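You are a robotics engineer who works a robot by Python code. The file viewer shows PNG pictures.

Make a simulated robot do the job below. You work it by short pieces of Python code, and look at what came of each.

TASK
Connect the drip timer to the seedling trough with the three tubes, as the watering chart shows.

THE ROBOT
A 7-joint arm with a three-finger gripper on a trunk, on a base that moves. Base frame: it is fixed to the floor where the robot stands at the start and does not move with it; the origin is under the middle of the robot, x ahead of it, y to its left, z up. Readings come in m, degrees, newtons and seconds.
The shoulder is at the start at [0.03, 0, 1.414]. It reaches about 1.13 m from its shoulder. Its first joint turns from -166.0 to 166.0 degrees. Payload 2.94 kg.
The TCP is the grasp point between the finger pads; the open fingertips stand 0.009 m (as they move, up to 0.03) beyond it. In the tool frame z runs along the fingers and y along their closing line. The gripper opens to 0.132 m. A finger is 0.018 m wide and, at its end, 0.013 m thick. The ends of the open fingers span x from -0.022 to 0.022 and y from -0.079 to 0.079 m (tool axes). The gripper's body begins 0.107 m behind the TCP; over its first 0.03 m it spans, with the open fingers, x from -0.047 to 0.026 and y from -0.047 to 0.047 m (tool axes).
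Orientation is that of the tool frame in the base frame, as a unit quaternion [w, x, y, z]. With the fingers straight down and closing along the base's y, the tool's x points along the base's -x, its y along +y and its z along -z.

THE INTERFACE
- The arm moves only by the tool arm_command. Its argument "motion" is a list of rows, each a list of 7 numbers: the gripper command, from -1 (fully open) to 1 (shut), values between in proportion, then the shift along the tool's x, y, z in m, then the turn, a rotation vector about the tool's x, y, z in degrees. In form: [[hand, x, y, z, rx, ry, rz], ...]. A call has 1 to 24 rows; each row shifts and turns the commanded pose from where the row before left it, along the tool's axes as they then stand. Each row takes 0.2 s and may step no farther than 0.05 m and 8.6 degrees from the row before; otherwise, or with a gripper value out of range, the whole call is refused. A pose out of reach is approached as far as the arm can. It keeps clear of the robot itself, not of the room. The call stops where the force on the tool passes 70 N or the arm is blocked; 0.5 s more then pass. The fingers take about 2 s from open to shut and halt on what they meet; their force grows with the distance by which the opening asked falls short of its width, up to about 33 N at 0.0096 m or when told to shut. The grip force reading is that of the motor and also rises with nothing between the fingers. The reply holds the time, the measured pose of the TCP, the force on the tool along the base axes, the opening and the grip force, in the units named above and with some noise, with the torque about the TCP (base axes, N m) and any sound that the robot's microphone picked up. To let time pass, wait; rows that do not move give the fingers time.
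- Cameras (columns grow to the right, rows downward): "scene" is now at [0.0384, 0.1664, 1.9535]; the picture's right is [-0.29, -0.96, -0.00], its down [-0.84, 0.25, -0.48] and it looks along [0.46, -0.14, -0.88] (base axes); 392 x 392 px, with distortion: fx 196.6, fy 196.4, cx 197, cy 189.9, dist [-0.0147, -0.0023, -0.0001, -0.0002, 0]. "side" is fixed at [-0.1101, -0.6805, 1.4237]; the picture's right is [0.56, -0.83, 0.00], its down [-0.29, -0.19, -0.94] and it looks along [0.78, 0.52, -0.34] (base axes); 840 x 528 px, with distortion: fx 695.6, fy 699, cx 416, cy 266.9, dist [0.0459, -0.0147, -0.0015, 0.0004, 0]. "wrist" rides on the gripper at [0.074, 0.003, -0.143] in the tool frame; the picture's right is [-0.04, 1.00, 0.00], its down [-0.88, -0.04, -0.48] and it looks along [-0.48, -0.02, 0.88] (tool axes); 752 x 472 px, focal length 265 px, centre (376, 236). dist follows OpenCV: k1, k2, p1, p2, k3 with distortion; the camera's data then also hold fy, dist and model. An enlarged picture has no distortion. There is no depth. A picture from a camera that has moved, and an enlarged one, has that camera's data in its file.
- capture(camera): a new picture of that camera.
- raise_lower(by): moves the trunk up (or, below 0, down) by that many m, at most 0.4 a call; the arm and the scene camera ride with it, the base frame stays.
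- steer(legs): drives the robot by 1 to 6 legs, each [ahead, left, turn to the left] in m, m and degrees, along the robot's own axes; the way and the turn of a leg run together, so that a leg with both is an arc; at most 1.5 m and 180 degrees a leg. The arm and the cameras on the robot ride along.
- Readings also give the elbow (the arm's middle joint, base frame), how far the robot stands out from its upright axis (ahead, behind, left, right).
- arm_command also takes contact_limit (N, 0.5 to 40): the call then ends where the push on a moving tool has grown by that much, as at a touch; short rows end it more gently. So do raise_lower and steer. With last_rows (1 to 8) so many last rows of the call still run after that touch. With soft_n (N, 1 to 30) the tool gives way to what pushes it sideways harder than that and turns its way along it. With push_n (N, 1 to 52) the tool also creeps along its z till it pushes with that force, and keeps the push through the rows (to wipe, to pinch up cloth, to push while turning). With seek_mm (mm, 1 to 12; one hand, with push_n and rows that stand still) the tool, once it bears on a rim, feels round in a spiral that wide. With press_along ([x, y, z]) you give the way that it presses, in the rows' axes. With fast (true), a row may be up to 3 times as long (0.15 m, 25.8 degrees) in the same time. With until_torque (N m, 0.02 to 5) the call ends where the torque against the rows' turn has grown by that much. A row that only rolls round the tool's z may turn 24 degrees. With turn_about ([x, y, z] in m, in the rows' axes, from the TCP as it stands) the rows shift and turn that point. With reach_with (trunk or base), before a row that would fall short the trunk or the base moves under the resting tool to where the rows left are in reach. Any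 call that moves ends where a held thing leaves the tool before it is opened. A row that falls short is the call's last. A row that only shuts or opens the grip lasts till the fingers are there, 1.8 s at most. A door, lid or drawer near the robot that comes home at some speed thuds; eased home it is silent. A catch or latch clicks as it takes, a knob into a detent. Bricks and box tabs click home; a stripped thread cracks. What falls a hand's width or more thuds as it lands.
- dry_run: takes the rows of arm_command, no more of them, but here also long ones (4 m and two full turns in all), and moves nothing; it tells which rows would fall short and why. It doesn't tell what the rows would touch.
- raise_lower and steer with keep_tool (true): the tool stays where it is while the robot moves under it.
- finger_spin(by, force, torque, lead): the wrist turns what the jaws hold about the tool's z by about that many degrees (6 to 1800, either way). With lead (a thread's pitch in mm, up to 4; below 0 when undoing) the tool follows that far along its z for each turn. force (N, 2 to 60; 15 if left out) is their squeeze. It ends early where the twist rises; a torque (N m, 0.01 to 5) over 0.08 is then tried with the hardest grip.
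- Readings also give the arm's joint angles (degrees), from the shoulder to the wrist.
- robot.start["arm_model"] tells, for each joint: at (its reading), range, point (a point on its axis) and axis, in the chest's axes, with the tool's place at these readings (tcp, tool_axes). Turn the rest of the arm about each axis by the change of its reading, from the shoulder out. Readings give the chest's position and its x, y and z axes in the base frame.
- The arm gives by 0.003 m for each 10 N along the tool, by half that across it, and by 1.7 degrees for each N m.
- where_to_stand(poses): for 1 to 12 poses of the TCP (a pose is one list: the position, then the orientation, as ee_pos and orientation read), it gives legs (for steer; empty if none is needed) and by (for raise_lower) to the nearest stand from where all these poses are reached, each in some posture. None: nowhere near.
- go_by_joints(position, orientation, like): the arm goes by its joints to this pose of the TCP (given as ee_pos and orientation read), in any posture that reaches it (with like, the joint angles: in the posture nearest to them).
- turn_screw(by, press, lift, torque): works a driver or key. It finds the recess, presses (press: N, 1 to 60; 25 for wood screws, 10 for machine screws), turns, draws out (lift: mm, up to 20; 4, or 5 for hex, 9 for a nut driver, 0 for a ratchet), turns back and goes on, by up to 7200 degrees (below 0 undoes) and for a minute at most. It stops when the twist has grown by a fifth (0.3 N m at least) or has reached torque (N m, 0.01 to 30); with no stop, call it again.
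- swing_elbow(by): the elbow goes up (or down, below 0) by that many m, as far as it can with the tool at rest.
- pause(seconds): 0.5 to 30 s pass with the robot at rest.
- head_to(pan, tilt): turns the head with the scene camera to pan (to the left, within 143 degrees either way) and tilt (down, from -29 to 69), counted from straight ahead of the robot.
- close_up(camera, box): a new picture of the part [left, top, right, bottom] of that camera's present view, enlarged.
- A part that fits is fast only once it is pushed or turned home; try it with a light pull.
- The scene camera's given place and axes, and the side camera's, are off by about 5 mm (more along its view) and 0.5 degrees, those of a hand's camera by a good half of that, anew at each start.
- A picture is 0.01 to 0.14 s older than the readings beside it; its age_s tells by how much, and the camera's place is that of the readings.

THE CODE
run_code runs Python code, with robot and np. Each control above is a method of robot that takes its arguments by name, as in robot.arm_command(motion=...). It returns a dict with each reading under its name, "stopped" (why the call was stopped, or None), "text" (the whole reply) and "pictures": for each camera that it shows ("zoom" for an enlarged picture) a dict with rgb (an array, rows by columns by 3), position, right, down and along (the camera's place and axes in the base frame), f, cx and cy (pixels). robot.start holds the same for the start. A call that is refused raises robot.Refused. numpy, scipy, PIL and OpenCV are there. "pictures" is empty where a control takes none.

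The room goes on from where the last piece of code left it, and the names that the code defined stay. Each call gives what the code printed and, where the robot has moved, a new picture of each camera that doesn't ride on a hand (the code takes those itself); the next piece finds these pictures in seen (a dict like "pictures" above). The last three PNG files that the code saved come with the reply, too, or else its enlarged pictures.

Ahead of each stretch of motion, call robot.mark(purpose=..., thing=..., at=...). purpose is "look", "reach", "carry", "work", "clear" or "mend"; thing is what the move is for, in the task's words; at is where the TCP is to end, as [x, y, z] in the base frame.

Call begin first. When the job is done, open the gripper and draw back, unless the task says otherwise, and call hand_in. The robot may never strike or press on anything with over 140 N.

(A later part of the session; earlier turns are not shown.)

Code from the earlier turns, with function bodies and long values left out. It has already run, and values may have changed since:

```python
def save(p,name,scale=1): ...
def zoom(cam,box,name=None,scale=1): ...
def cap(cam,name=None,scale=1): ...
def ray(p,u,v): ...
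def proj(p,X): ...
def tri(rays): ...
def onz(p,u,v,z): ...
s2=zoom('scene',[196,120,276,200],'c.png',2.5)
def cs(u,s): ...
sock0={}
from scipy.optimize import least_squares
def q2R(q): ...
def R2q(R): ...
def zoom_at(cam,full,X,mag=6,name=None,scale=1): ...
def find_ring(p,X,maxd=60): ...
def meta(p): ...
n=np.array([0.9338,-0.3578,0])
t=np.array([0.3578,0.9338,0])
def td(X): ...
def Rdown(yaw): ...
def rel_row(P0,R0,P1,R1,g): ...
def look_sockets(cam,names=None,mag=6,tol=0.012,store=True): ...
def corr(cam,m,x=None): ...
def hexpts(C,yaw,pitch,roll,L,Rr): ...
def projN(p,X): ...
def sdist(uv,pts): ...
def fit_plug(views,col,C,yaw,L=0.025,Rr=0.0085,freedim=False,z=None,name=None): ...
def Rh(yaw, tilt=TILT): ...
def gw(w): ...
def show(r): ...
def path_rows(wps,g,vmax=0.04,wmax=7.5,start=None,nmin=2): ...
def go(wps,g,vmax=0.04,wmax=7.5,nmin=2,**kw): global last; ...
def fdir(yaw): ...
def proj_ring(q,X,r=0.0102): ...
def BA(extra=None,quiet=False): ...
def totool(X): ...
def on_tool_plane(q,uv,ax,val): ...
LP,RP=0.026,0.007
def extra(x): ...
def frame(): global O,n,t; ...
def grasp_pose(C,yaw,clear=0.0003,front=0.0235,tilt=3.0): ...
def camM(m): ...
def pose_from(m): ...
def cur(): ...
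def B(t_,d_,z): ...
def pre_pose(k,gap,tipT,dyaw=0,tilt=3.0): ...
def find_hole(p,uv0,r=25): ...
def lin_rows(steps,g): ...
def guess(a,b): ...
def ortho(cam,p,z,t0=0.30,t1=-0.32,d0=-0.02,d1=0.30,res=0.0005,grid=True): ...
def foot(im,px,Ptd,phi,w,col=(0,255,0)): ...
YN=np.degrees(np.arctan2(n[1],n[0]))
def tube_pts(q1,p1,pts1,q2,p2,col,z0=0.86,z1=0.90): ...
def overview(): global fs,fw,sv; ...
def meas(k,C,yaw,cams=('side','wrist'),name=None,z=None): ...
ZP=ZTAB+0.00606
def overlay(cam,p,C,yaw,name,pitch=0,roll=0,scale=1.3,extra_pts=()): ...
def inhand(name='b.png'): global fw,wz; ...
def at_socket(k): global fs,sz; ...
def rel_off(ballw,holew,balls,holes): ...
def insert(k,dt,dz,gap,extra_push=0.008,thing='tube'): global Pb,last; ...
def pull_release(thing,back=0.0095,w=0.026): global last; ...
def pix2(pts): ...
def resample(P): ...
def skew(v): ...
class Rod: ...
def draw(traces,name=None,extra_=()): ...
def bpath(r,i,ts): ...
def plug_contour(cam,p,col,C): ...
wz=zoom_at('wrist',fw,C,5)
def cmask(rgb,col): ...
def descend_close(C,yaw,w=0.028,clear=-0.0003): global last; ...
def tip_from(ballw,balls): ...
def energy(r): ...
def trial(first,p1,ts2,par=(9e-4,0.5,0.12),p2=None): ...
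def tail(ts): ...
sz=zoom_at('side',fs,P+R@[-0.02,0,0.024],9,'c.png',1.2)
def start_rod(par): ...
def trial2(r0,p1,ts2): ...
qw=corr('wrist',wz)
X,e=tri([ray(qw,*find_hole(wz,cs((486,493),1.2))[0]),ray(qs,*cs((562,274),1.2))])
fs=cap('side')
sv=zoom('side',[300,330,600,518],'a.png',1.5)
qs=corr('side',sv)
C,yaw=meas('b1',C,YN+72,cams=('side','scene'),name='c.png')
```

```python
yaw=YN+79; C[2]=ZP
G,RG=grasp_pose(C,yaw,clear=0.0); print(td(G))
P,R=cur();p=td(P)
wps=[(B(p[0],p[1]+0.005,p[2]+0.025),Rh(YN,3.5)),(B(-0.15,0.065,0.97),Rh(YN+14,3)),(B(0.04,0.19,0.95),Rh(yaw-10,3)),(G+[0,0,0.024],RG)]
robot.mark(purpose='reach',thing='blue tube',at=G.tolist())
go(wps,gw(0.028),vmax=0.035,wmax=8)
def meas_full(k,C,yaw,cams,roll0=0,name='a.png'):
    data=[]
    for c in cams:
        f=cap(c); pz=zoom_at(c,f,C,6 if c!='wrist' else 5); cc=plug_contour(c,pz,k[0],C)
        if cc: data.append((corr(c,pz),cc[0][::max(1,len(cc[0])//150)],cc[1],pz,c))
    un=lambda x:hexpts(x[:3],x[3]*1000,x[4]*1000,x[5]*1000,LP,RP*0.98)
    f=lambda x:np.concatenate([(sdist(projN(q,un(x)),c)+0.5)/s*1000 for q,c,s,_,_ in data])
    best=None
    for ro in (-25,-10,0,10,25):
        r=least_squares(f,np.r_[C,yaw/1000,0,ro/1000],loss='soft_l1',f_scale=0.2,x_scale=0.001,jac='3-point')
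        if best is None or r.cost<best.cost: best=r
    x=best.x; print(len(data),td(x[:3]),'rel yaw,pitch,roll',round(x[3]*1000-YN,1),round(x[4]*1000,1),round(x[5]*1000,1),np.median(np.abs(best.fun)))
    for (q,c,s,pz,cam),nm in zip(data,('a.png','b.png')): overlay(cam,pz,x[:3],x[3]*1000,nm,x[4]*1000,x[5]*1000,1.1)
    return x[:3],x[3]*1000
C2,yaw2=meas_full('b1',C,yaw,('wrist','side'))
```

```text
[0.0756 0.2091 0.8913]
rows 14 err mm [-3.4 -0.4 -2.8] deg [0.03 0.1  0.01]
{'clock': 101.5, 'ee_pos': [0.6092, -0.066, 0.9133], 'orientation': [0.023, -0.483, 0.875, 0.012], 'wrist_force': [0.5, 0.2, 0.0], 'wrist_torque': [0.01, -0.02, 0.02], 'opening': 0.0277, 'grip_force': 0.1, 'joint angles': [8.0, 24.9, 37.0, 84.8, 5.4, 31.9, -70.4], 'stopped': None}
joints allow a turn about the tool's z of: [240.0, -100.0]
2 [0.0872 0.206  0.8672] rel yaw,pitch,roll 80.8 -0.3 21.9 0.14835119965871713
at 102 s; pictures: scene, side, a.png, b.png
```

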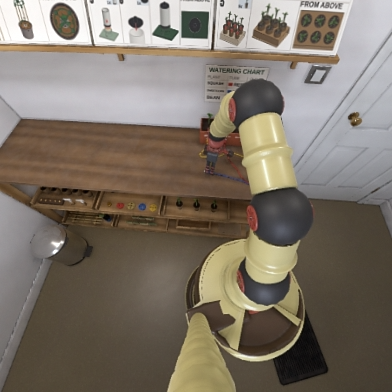

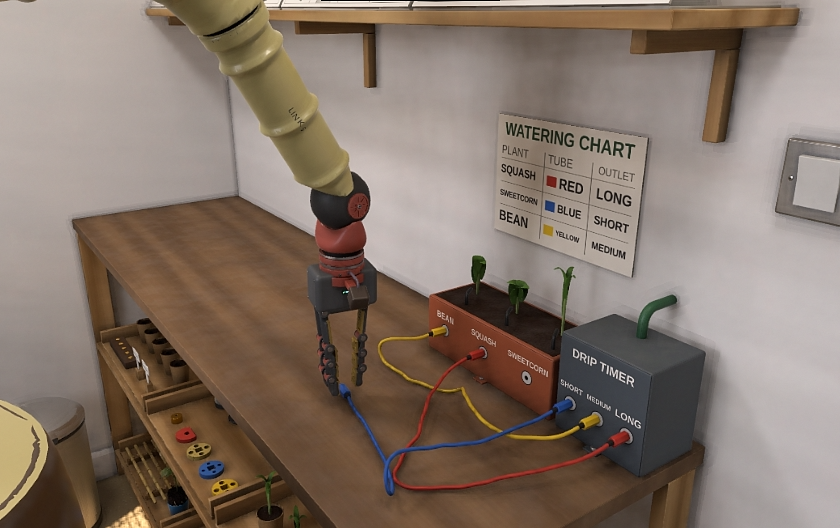

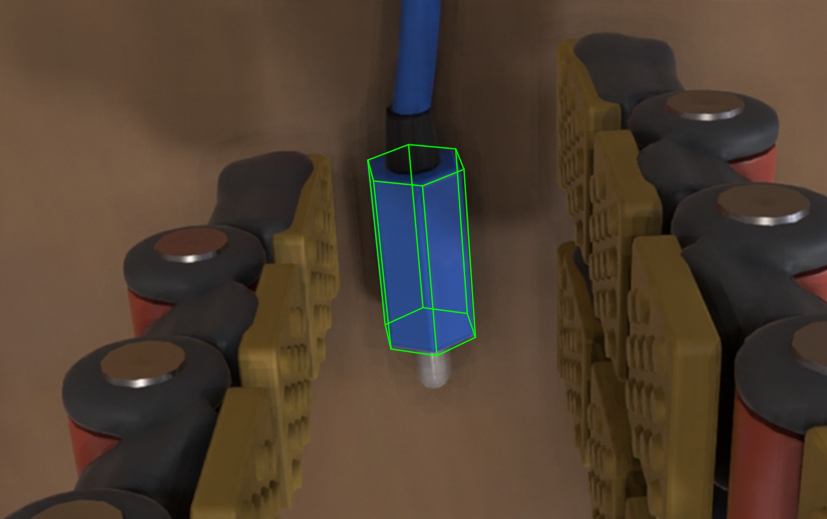

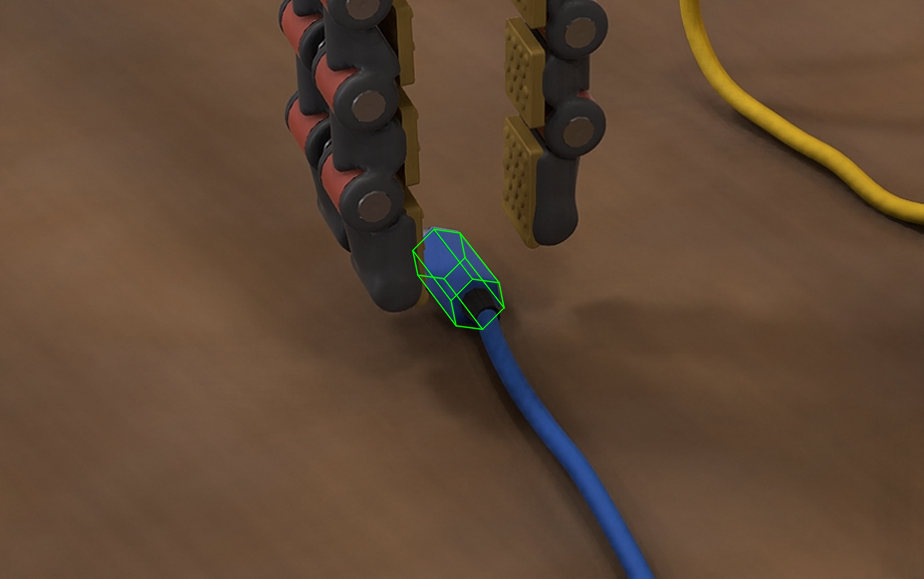

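```python
GH=gw(0.0052)
descend_close(C2-fdir(yaw2)*0.0004,yaw2)
P,R=cur(); fs=cap('side'); sz=zoom_at('side',fs,P+R@[-0.01,0,0.024],9,'c.png',1.2)
```

```text
rows 3 err mm [0.1 0.8 0.9] deg [-0.14 -0.07 -0.01]
{'clock': 102.6, 'ee_pos': [0.6146, -0.0677, 0.892], 'orientation': [0.023, -0.498, 0.867, 0.012], 'wrist_force': [-0.6, 0.1, 0.4], 'wrist_torque': [0.04, -0.02, -0.02], 'opening': 0.0277, 'grip_force': 0.1, 'joint angles': [7.9, 27.4, 37.5, 83.1, 5.4, 30.7, -72.3], 'stopped': None}
joints allow a turn about the tool's z of: [240.0, -100.0]
plug centre in tool [-0.0097 -0.0002  0.0252]
{'clock': 103.6, 'ee_pos': [0.6151, -0.0673, 0.8921], 'orientation': [0.022, -0.498, 0.867, 0.012], 'wrist_force': [-0.5, 0.5, 0.7], 'wrist_torque': [-0.01, -0.01, 0.02], 'opening': 0.0137, 'grip_force': 24.5, 'joint angles': [7.9, 27.4, 37.5, 83.1, 5.4, 30.7, -72.3], 'stopped': None}
mean force: [-0.02, 0.02, -0.15]
joints allow a turn about the tool's z of: [240.0, -100.0]
[0.0758 0.2079 0.8917]
ref tip px [476.3141 423.9509]
at 104 s; pictures: scene, side, b.png, c.png
```

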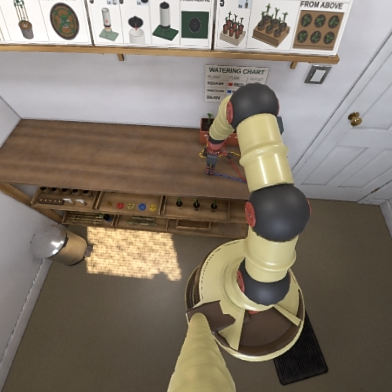

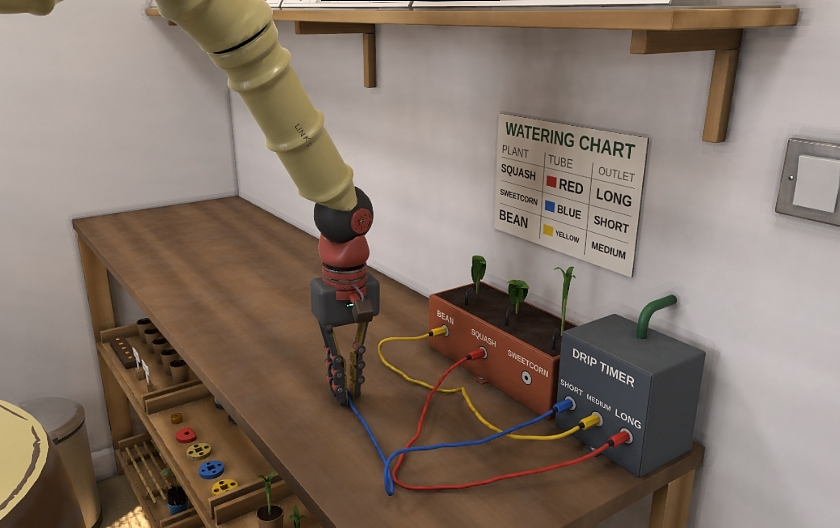

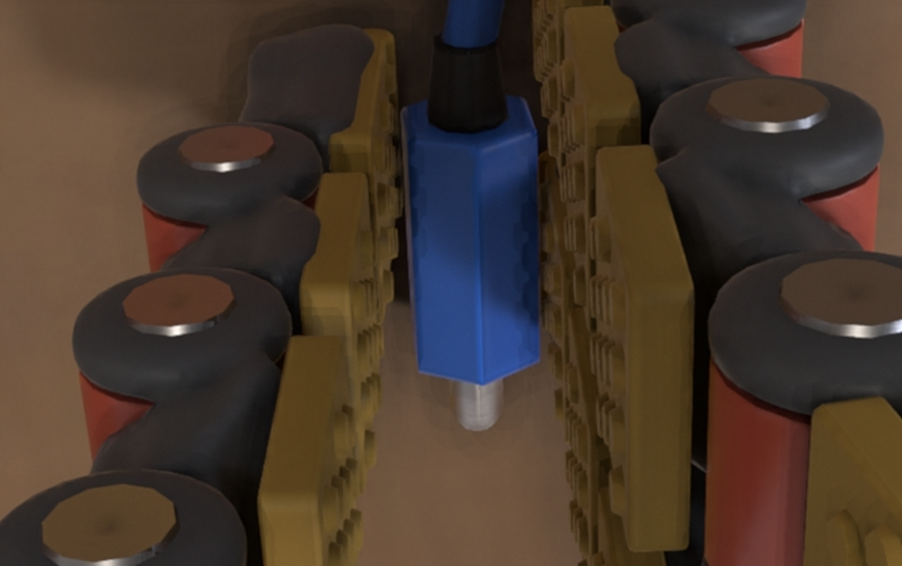

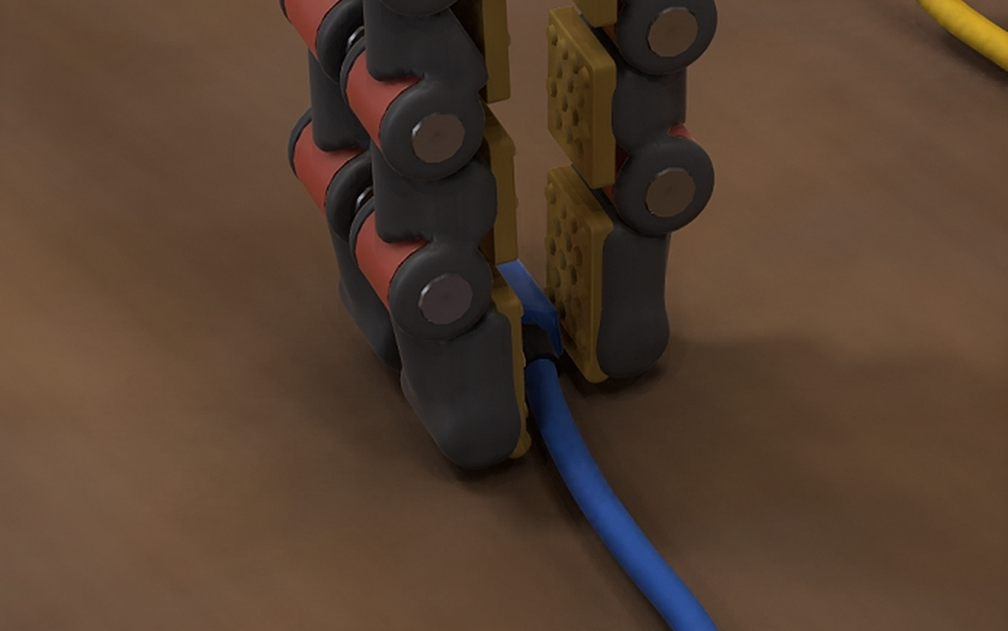

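```python
tipT=totool(onz(corr('wrist',wz),*cs((478,405),1.2),ZP+0.0002))+np.array([-0.0025,0,0.00013]); print(tipT)
zs=zoom('side',[510,250,630,326],'a.png',1.0); zc=zoom('scene',[225,100,265,140],'b.png',2)
```

```text
[-0.0337 -0.0002  0.026 ]
at 104 s; pictures: a.png, b.png
```

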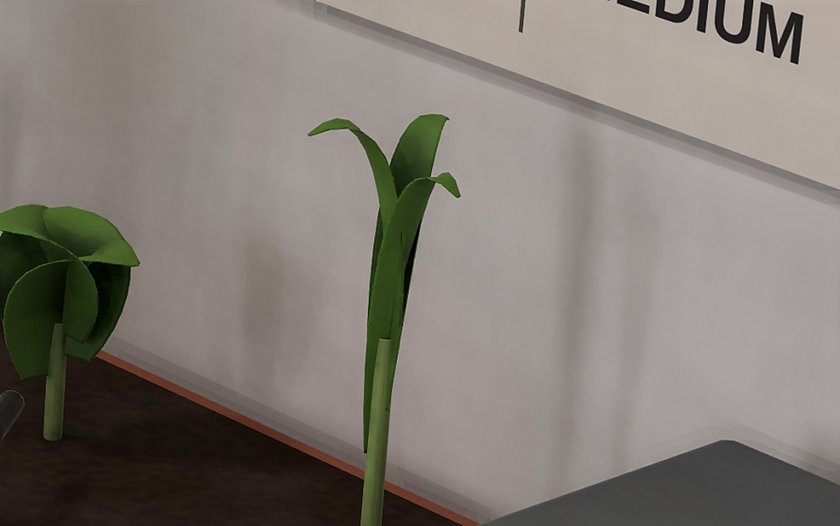

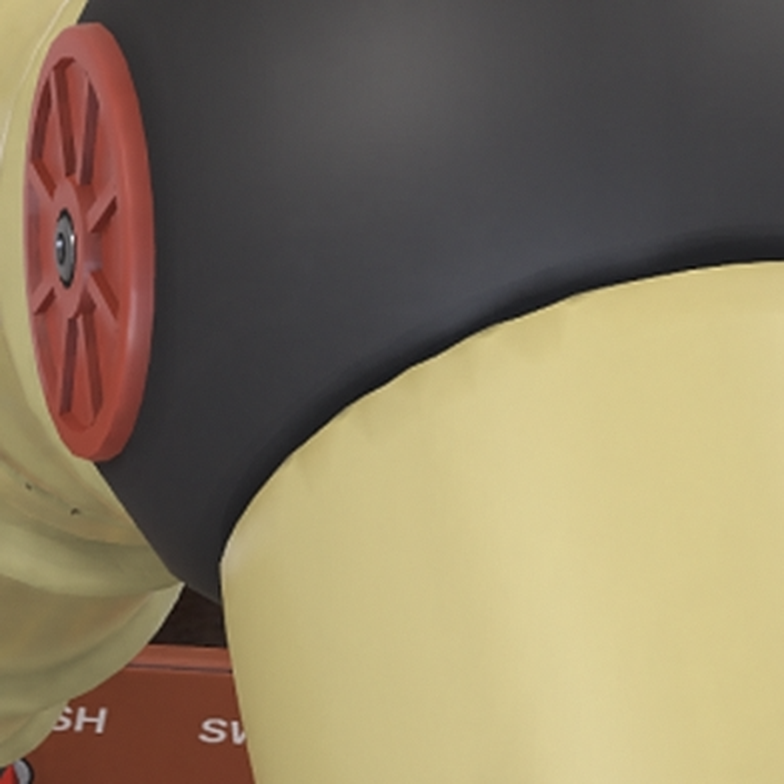

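```python
qz=corr('side',zs); q2=corr('scene',s2)
for a,b in (((308,135),(524,222)),((460,197),(572,197)),((449,118),(524,155)),((385,340),(518,268))):
    X,e=tri([ray(qz,*a),ray(q2,*cs(b,2.5))]); print(td(X),np.round(e[0],4))
```

```text
[-0.0933 -0.0455  1.0675] 0.0032
[-0.1182 -0.0689  1.0586] 0.0001
[-0.0936 -0.0912  1.0639] 0.0002
[-0.1004 -0.0643  1.0176] 0.005
at 104 s; pictures: none, as the robot has not moved
```

```python
Pp,Rp=pre_pose('corn',0.011,tipT,tilt=3.3); print(td(Pp))
wps=[(B(0.068,0.2,0.92),Rh(YN+75,3)),(B(0.02,0.155,0.958),Rh(YN+50,3)),(B(-0.07,0.09,0.956),Rh(YN+15,3.2)),(Pp,Rp)]
robot.mark(purpose='carry',thing='blue tube',at=(Pp+n*0.021).tolist())
go(wps,GH,vmax=0.028,wmax=7.5)
at_socket('corn')
sv=zoom('side',[300,310,650,528],'a.png',1.4)
```

```text
[-0.0997  0.0462  0.9344]
rows 13 err mm [ 1.1  0.4 -0.2] deg [-0.16 -0.08  0.25]
{'clock': 107.4, 'ee_pos': [0.7048, -0.2894, 0.9345], 'orientation': [0.03, 0.181, 0.983, -0.007], 'wrist_force': [-0.6, 0.2, 0.0], 'wrist_torque': [-0.01, 0.01, -0.02], 'opening': 0.0137, 'grip_force': 24.6, 'joint angles': [23.2, 42.0, 25.8, 63.5, 0.1, 44.9, -2.5], 'stopped': None}
joints allow a turn about the tool's z of: [170.0, -170.0]
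wrist bean None
wrist squash None
wrist corn (array([ 2. , -1.3]), np.float64(0.0199), np.float64(0.003))
wrist short None
wrist medium None
wrist long None
pred hole px [473.7191 503.3247] pred tip px [479.3443 425.4494] side hole [557.3479 275.6912] side tip [499.4315 294.1904]
tip - socket (t,d,z) mm [ 0.9 10.1 -0.1]
at 107 s; pictures: scene, side, b.png, c.png, a.png
```

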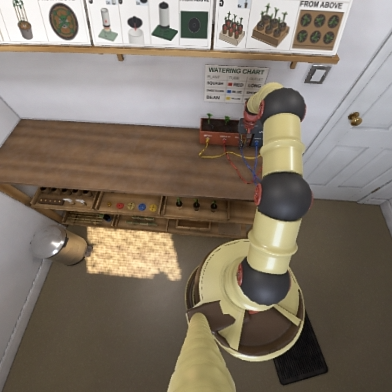

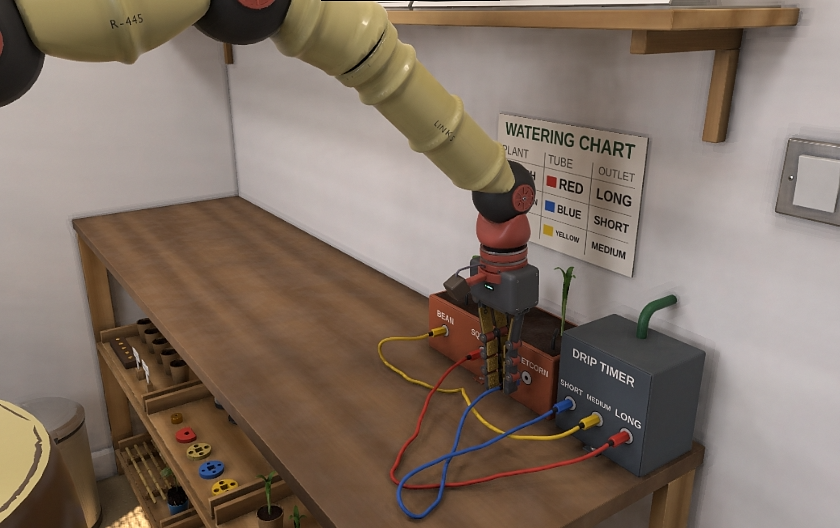

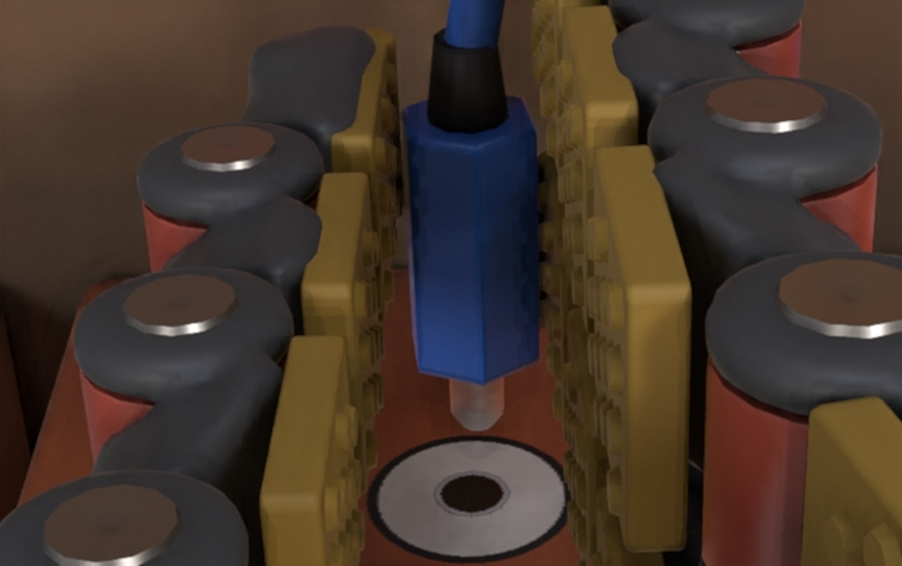

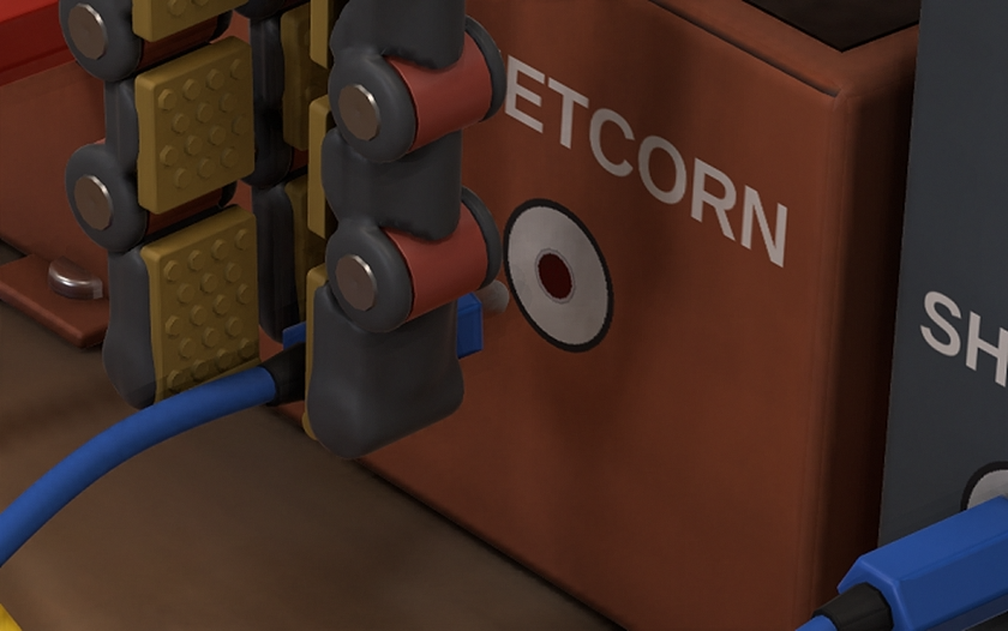

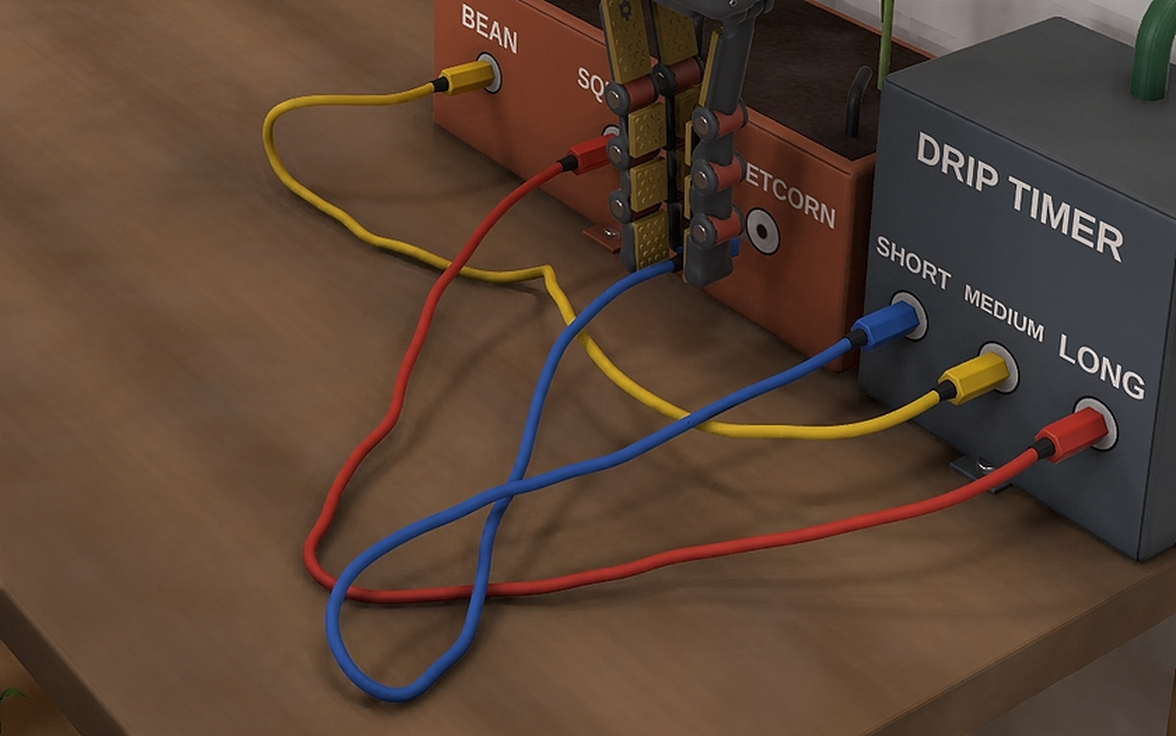

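```python
off=rel_off((477,404),(472,493),(493,298),(554,275))
assert np.abs(off[[0,2]]).max()<0.003 and 0.007<off[1]<0.013
insert('corn',-0.0006,float(-off[2]*0.7),float(off[1]),extra_push=0.0085,thing='blue tube')
```

```text
hole [-0.1001  0.001   0.9105] [0.0003 0.0003] ball [0.0005 0.0005] tip - hole mm [ 0.8  8.3 -0.4] tip in tool [-0.0345 -0.0005  0.0263]
{'clock': 109.1, 'ee_pos': [0.7235, -0.2965, 0.9343], 'orientation': [0.022, 0.18, 0.983, -0.005], 'wrist_force': [-13.5, 5.0, 3.2], 'wrist_torque': [0.11, 0.27, 0.08], 'opening': 0.014, 'grip_force': 24.5, 'joint angles': [23.3, 46.5, 23.1, 58.5, 0.1, 49.1, -2.7], 'stopped': None}
joints allow a turn about the tool's z of: [170.0, -170.0]
heard: snap
moved t,d,z mm [ -1.  -20.1   0.7] force n -14.4
at 109 s; pictures: scene, side, b.png
```

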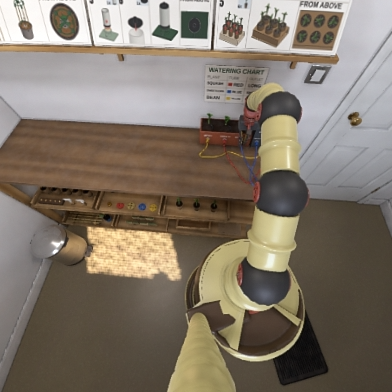

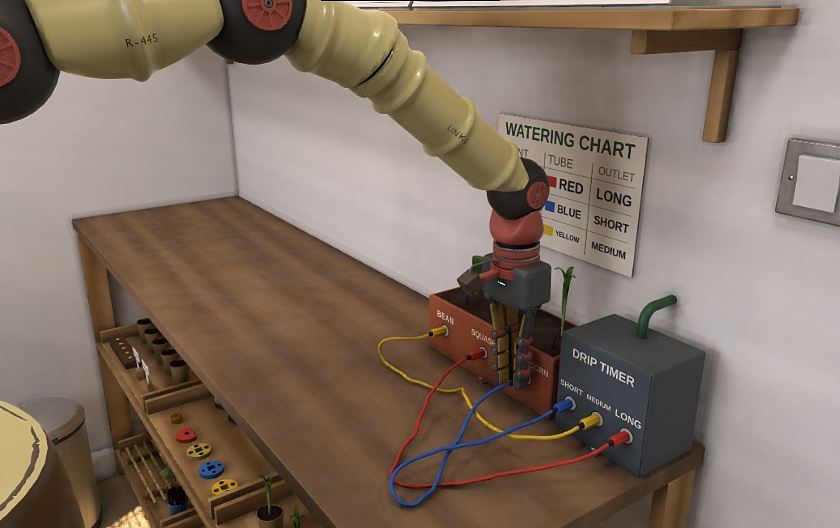

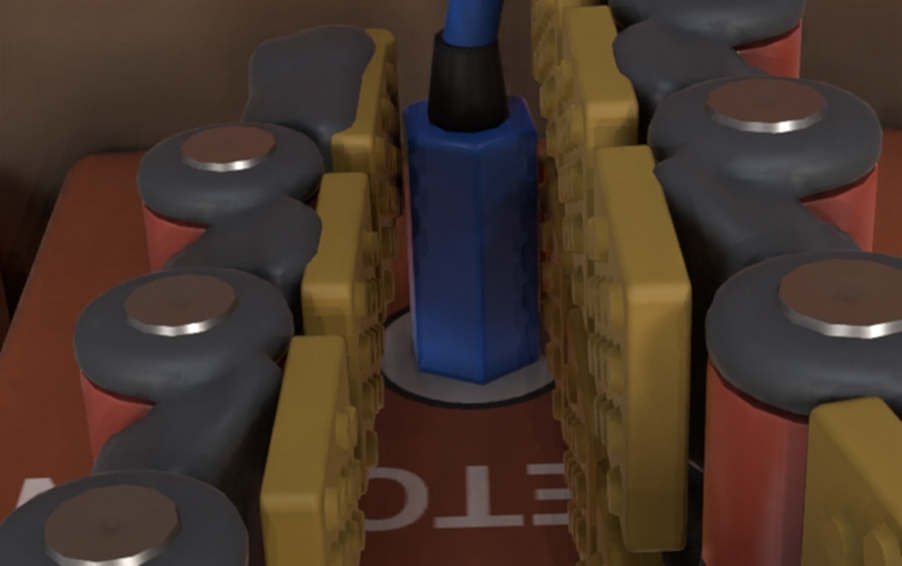

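```python
ok=pull_release('blue tube',back=0.010)
assert ok
P,R=cur();p=td(P)
E=B(-0.13,0.27,1.09)
robot.mark(purpose='clear',thing='blue tube',at=E.tolist())
go([(B(p[0],p[1]+0.006,p[2]+0.026),R),(B(-0.105,0.09,0.99),Rh(YN,3)),(E,Rh(YN,3))],lambda s: gw(0.026) if s<0.4 else -1,vmax=0.035)
sv=zoom('side',[420,305,650,450],'a.png',1.5)
fw=cap('wrist'); save(fw,'b.png',1.4)
cv2_=zoom('scene',[185,55,300,200],'c.png',2.6)
```

```text
pull: moved mm [ 0.7  1.8 -1.2] force n 5.0 [5.8, 1.1, -3.3] head pan, tilt: [-16.7, 61.1]
{'clock': 112.2, 'ee_pos': [0.7198, -0.296, 0.9353], 'orientation': [0.029, 0.18, 0.983, -0.006], 'wrist_force': [-0.2, -0.3, 0.6], 'wrist_torque': [0.0, -0.01, 0.03], 'opening': 0.0256, 'grip_force': 0.0, 'joint angles': [23.4, 44.8, 24.1, 60.3, 0.2, 47.1, -2.8], 'stopped': None}
mean force: [0.53, 0.07, -0.76]
joints allow a turn about the tool's z of: [170.0, -170.0]
rows 10 err mm [-1.   3.3  1.7] deg [-0.12 -0.23 -0.19]
{'clock': 114.7, 'ee_pos': [0.4813, -0.2337, 1.092], 'orientation': [0.028, 0.185, 0.982, -0.005], 'wrist_force': [-0.7, 0.6, -0.8], 'wrist_torque': [0.02, -0.04, 0.0], 'opening': 0.132, 'grip_force': 0.0, 'joint angles': [27.8, 1.4, 32.6, 100.5, 0.5, 42.1, -6.9], 'stopped': None}
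joints allow a turn about the tool's z of: [170.0, -160.0]
at 115 s; pictures: scene, side, a.png, b.png, c.png
```

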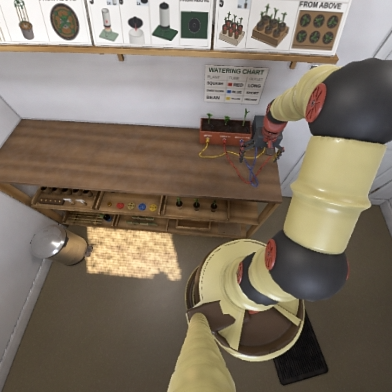

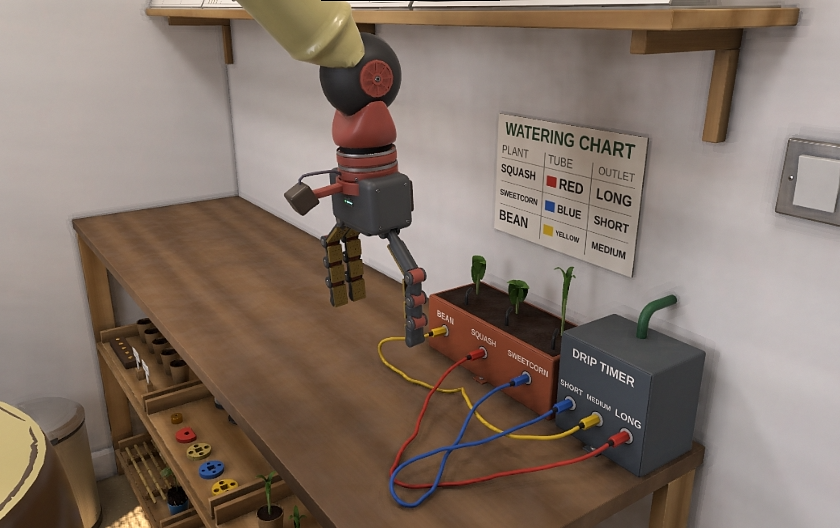

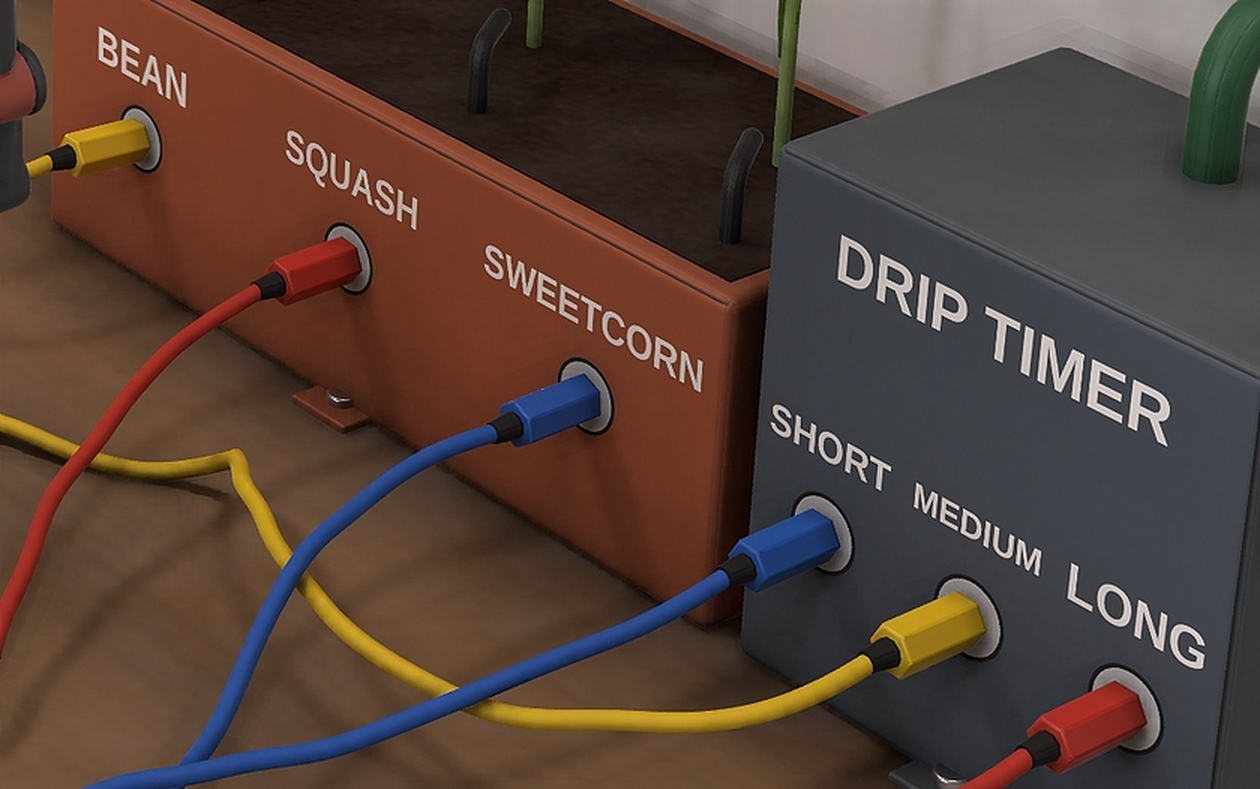

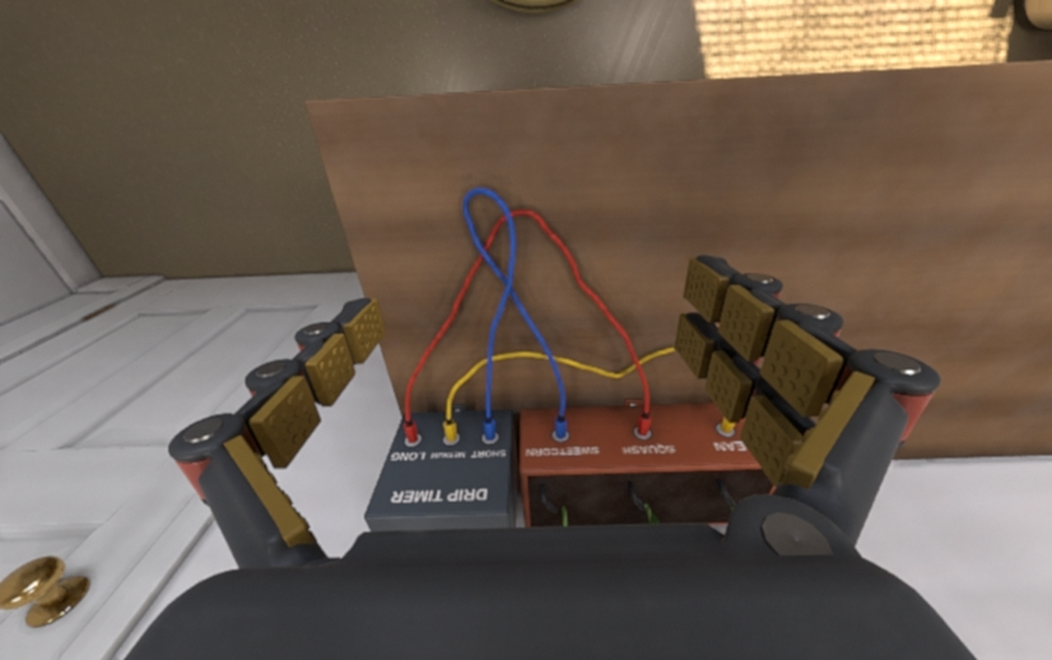

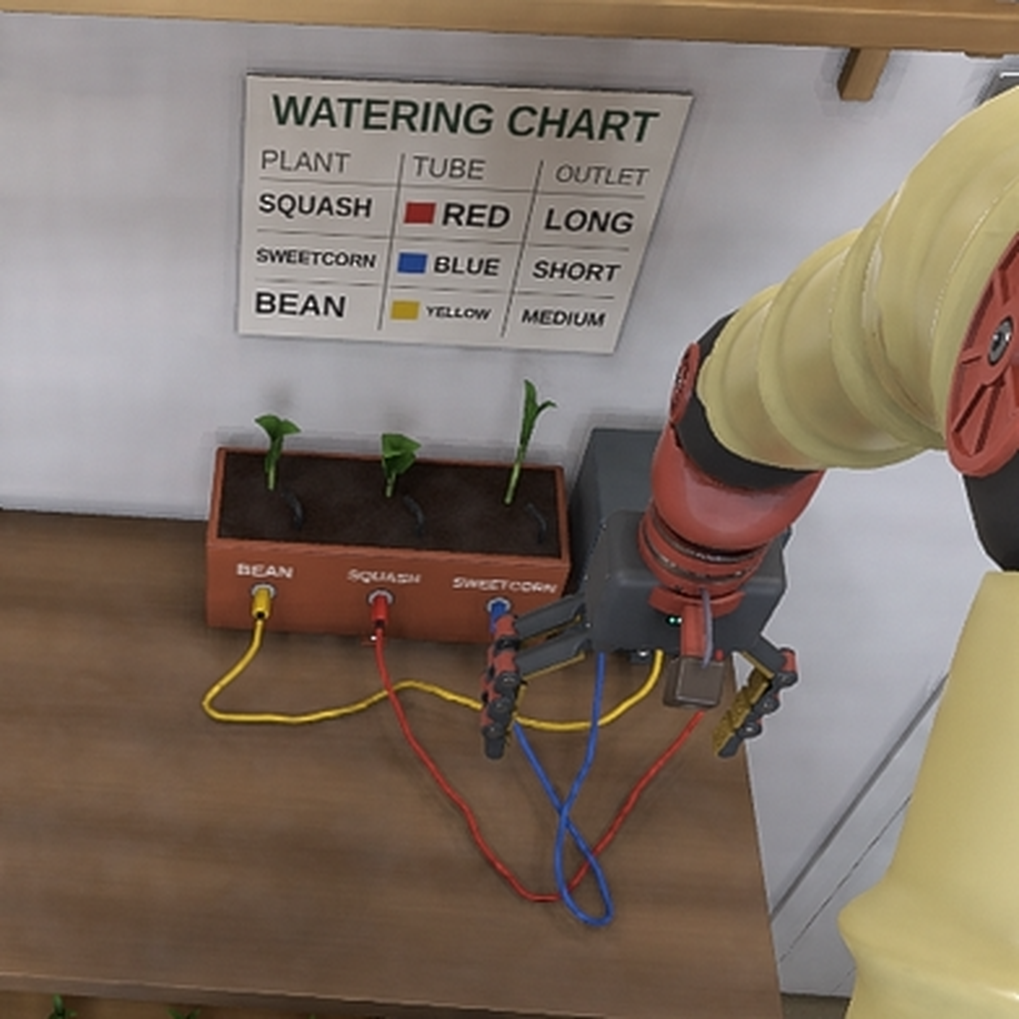

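```python
qs=corr('side',sv)
for k,u in (('bean',(50,163)),('squash',(256,291)),('corn',(493,433)),('short',(724,577)),('medium',(867,661)),('long',(1024,754))):
    o,d=ray(qs,*cs(u,1.5)); s=((sock0[k]-o)@t)/(d@t); X=o+s*d; print(k,'rear end stands out mm',round(td(X)[1]*1000,1),'height off mm',round((X[2]-sock0[k][2])*1000,1))
```

```text
bean rear end stands out mm 35.1 height off mm 1.3
squash rear end stands out mm 34.5 height off mm -0.3
corn rear end stands out mm 33.8 height off mm -0.3
short rear end stands out mm 35.2 height off mm -0.3
medium rear end stands out mm 35.9 height off mm 1.0
long rear end stands out mm 35.9 height off mm 1.5
at 115 s; pictures: none, as the robot has not moved
```

Request:
hand_in()

```text
Handed in.
```

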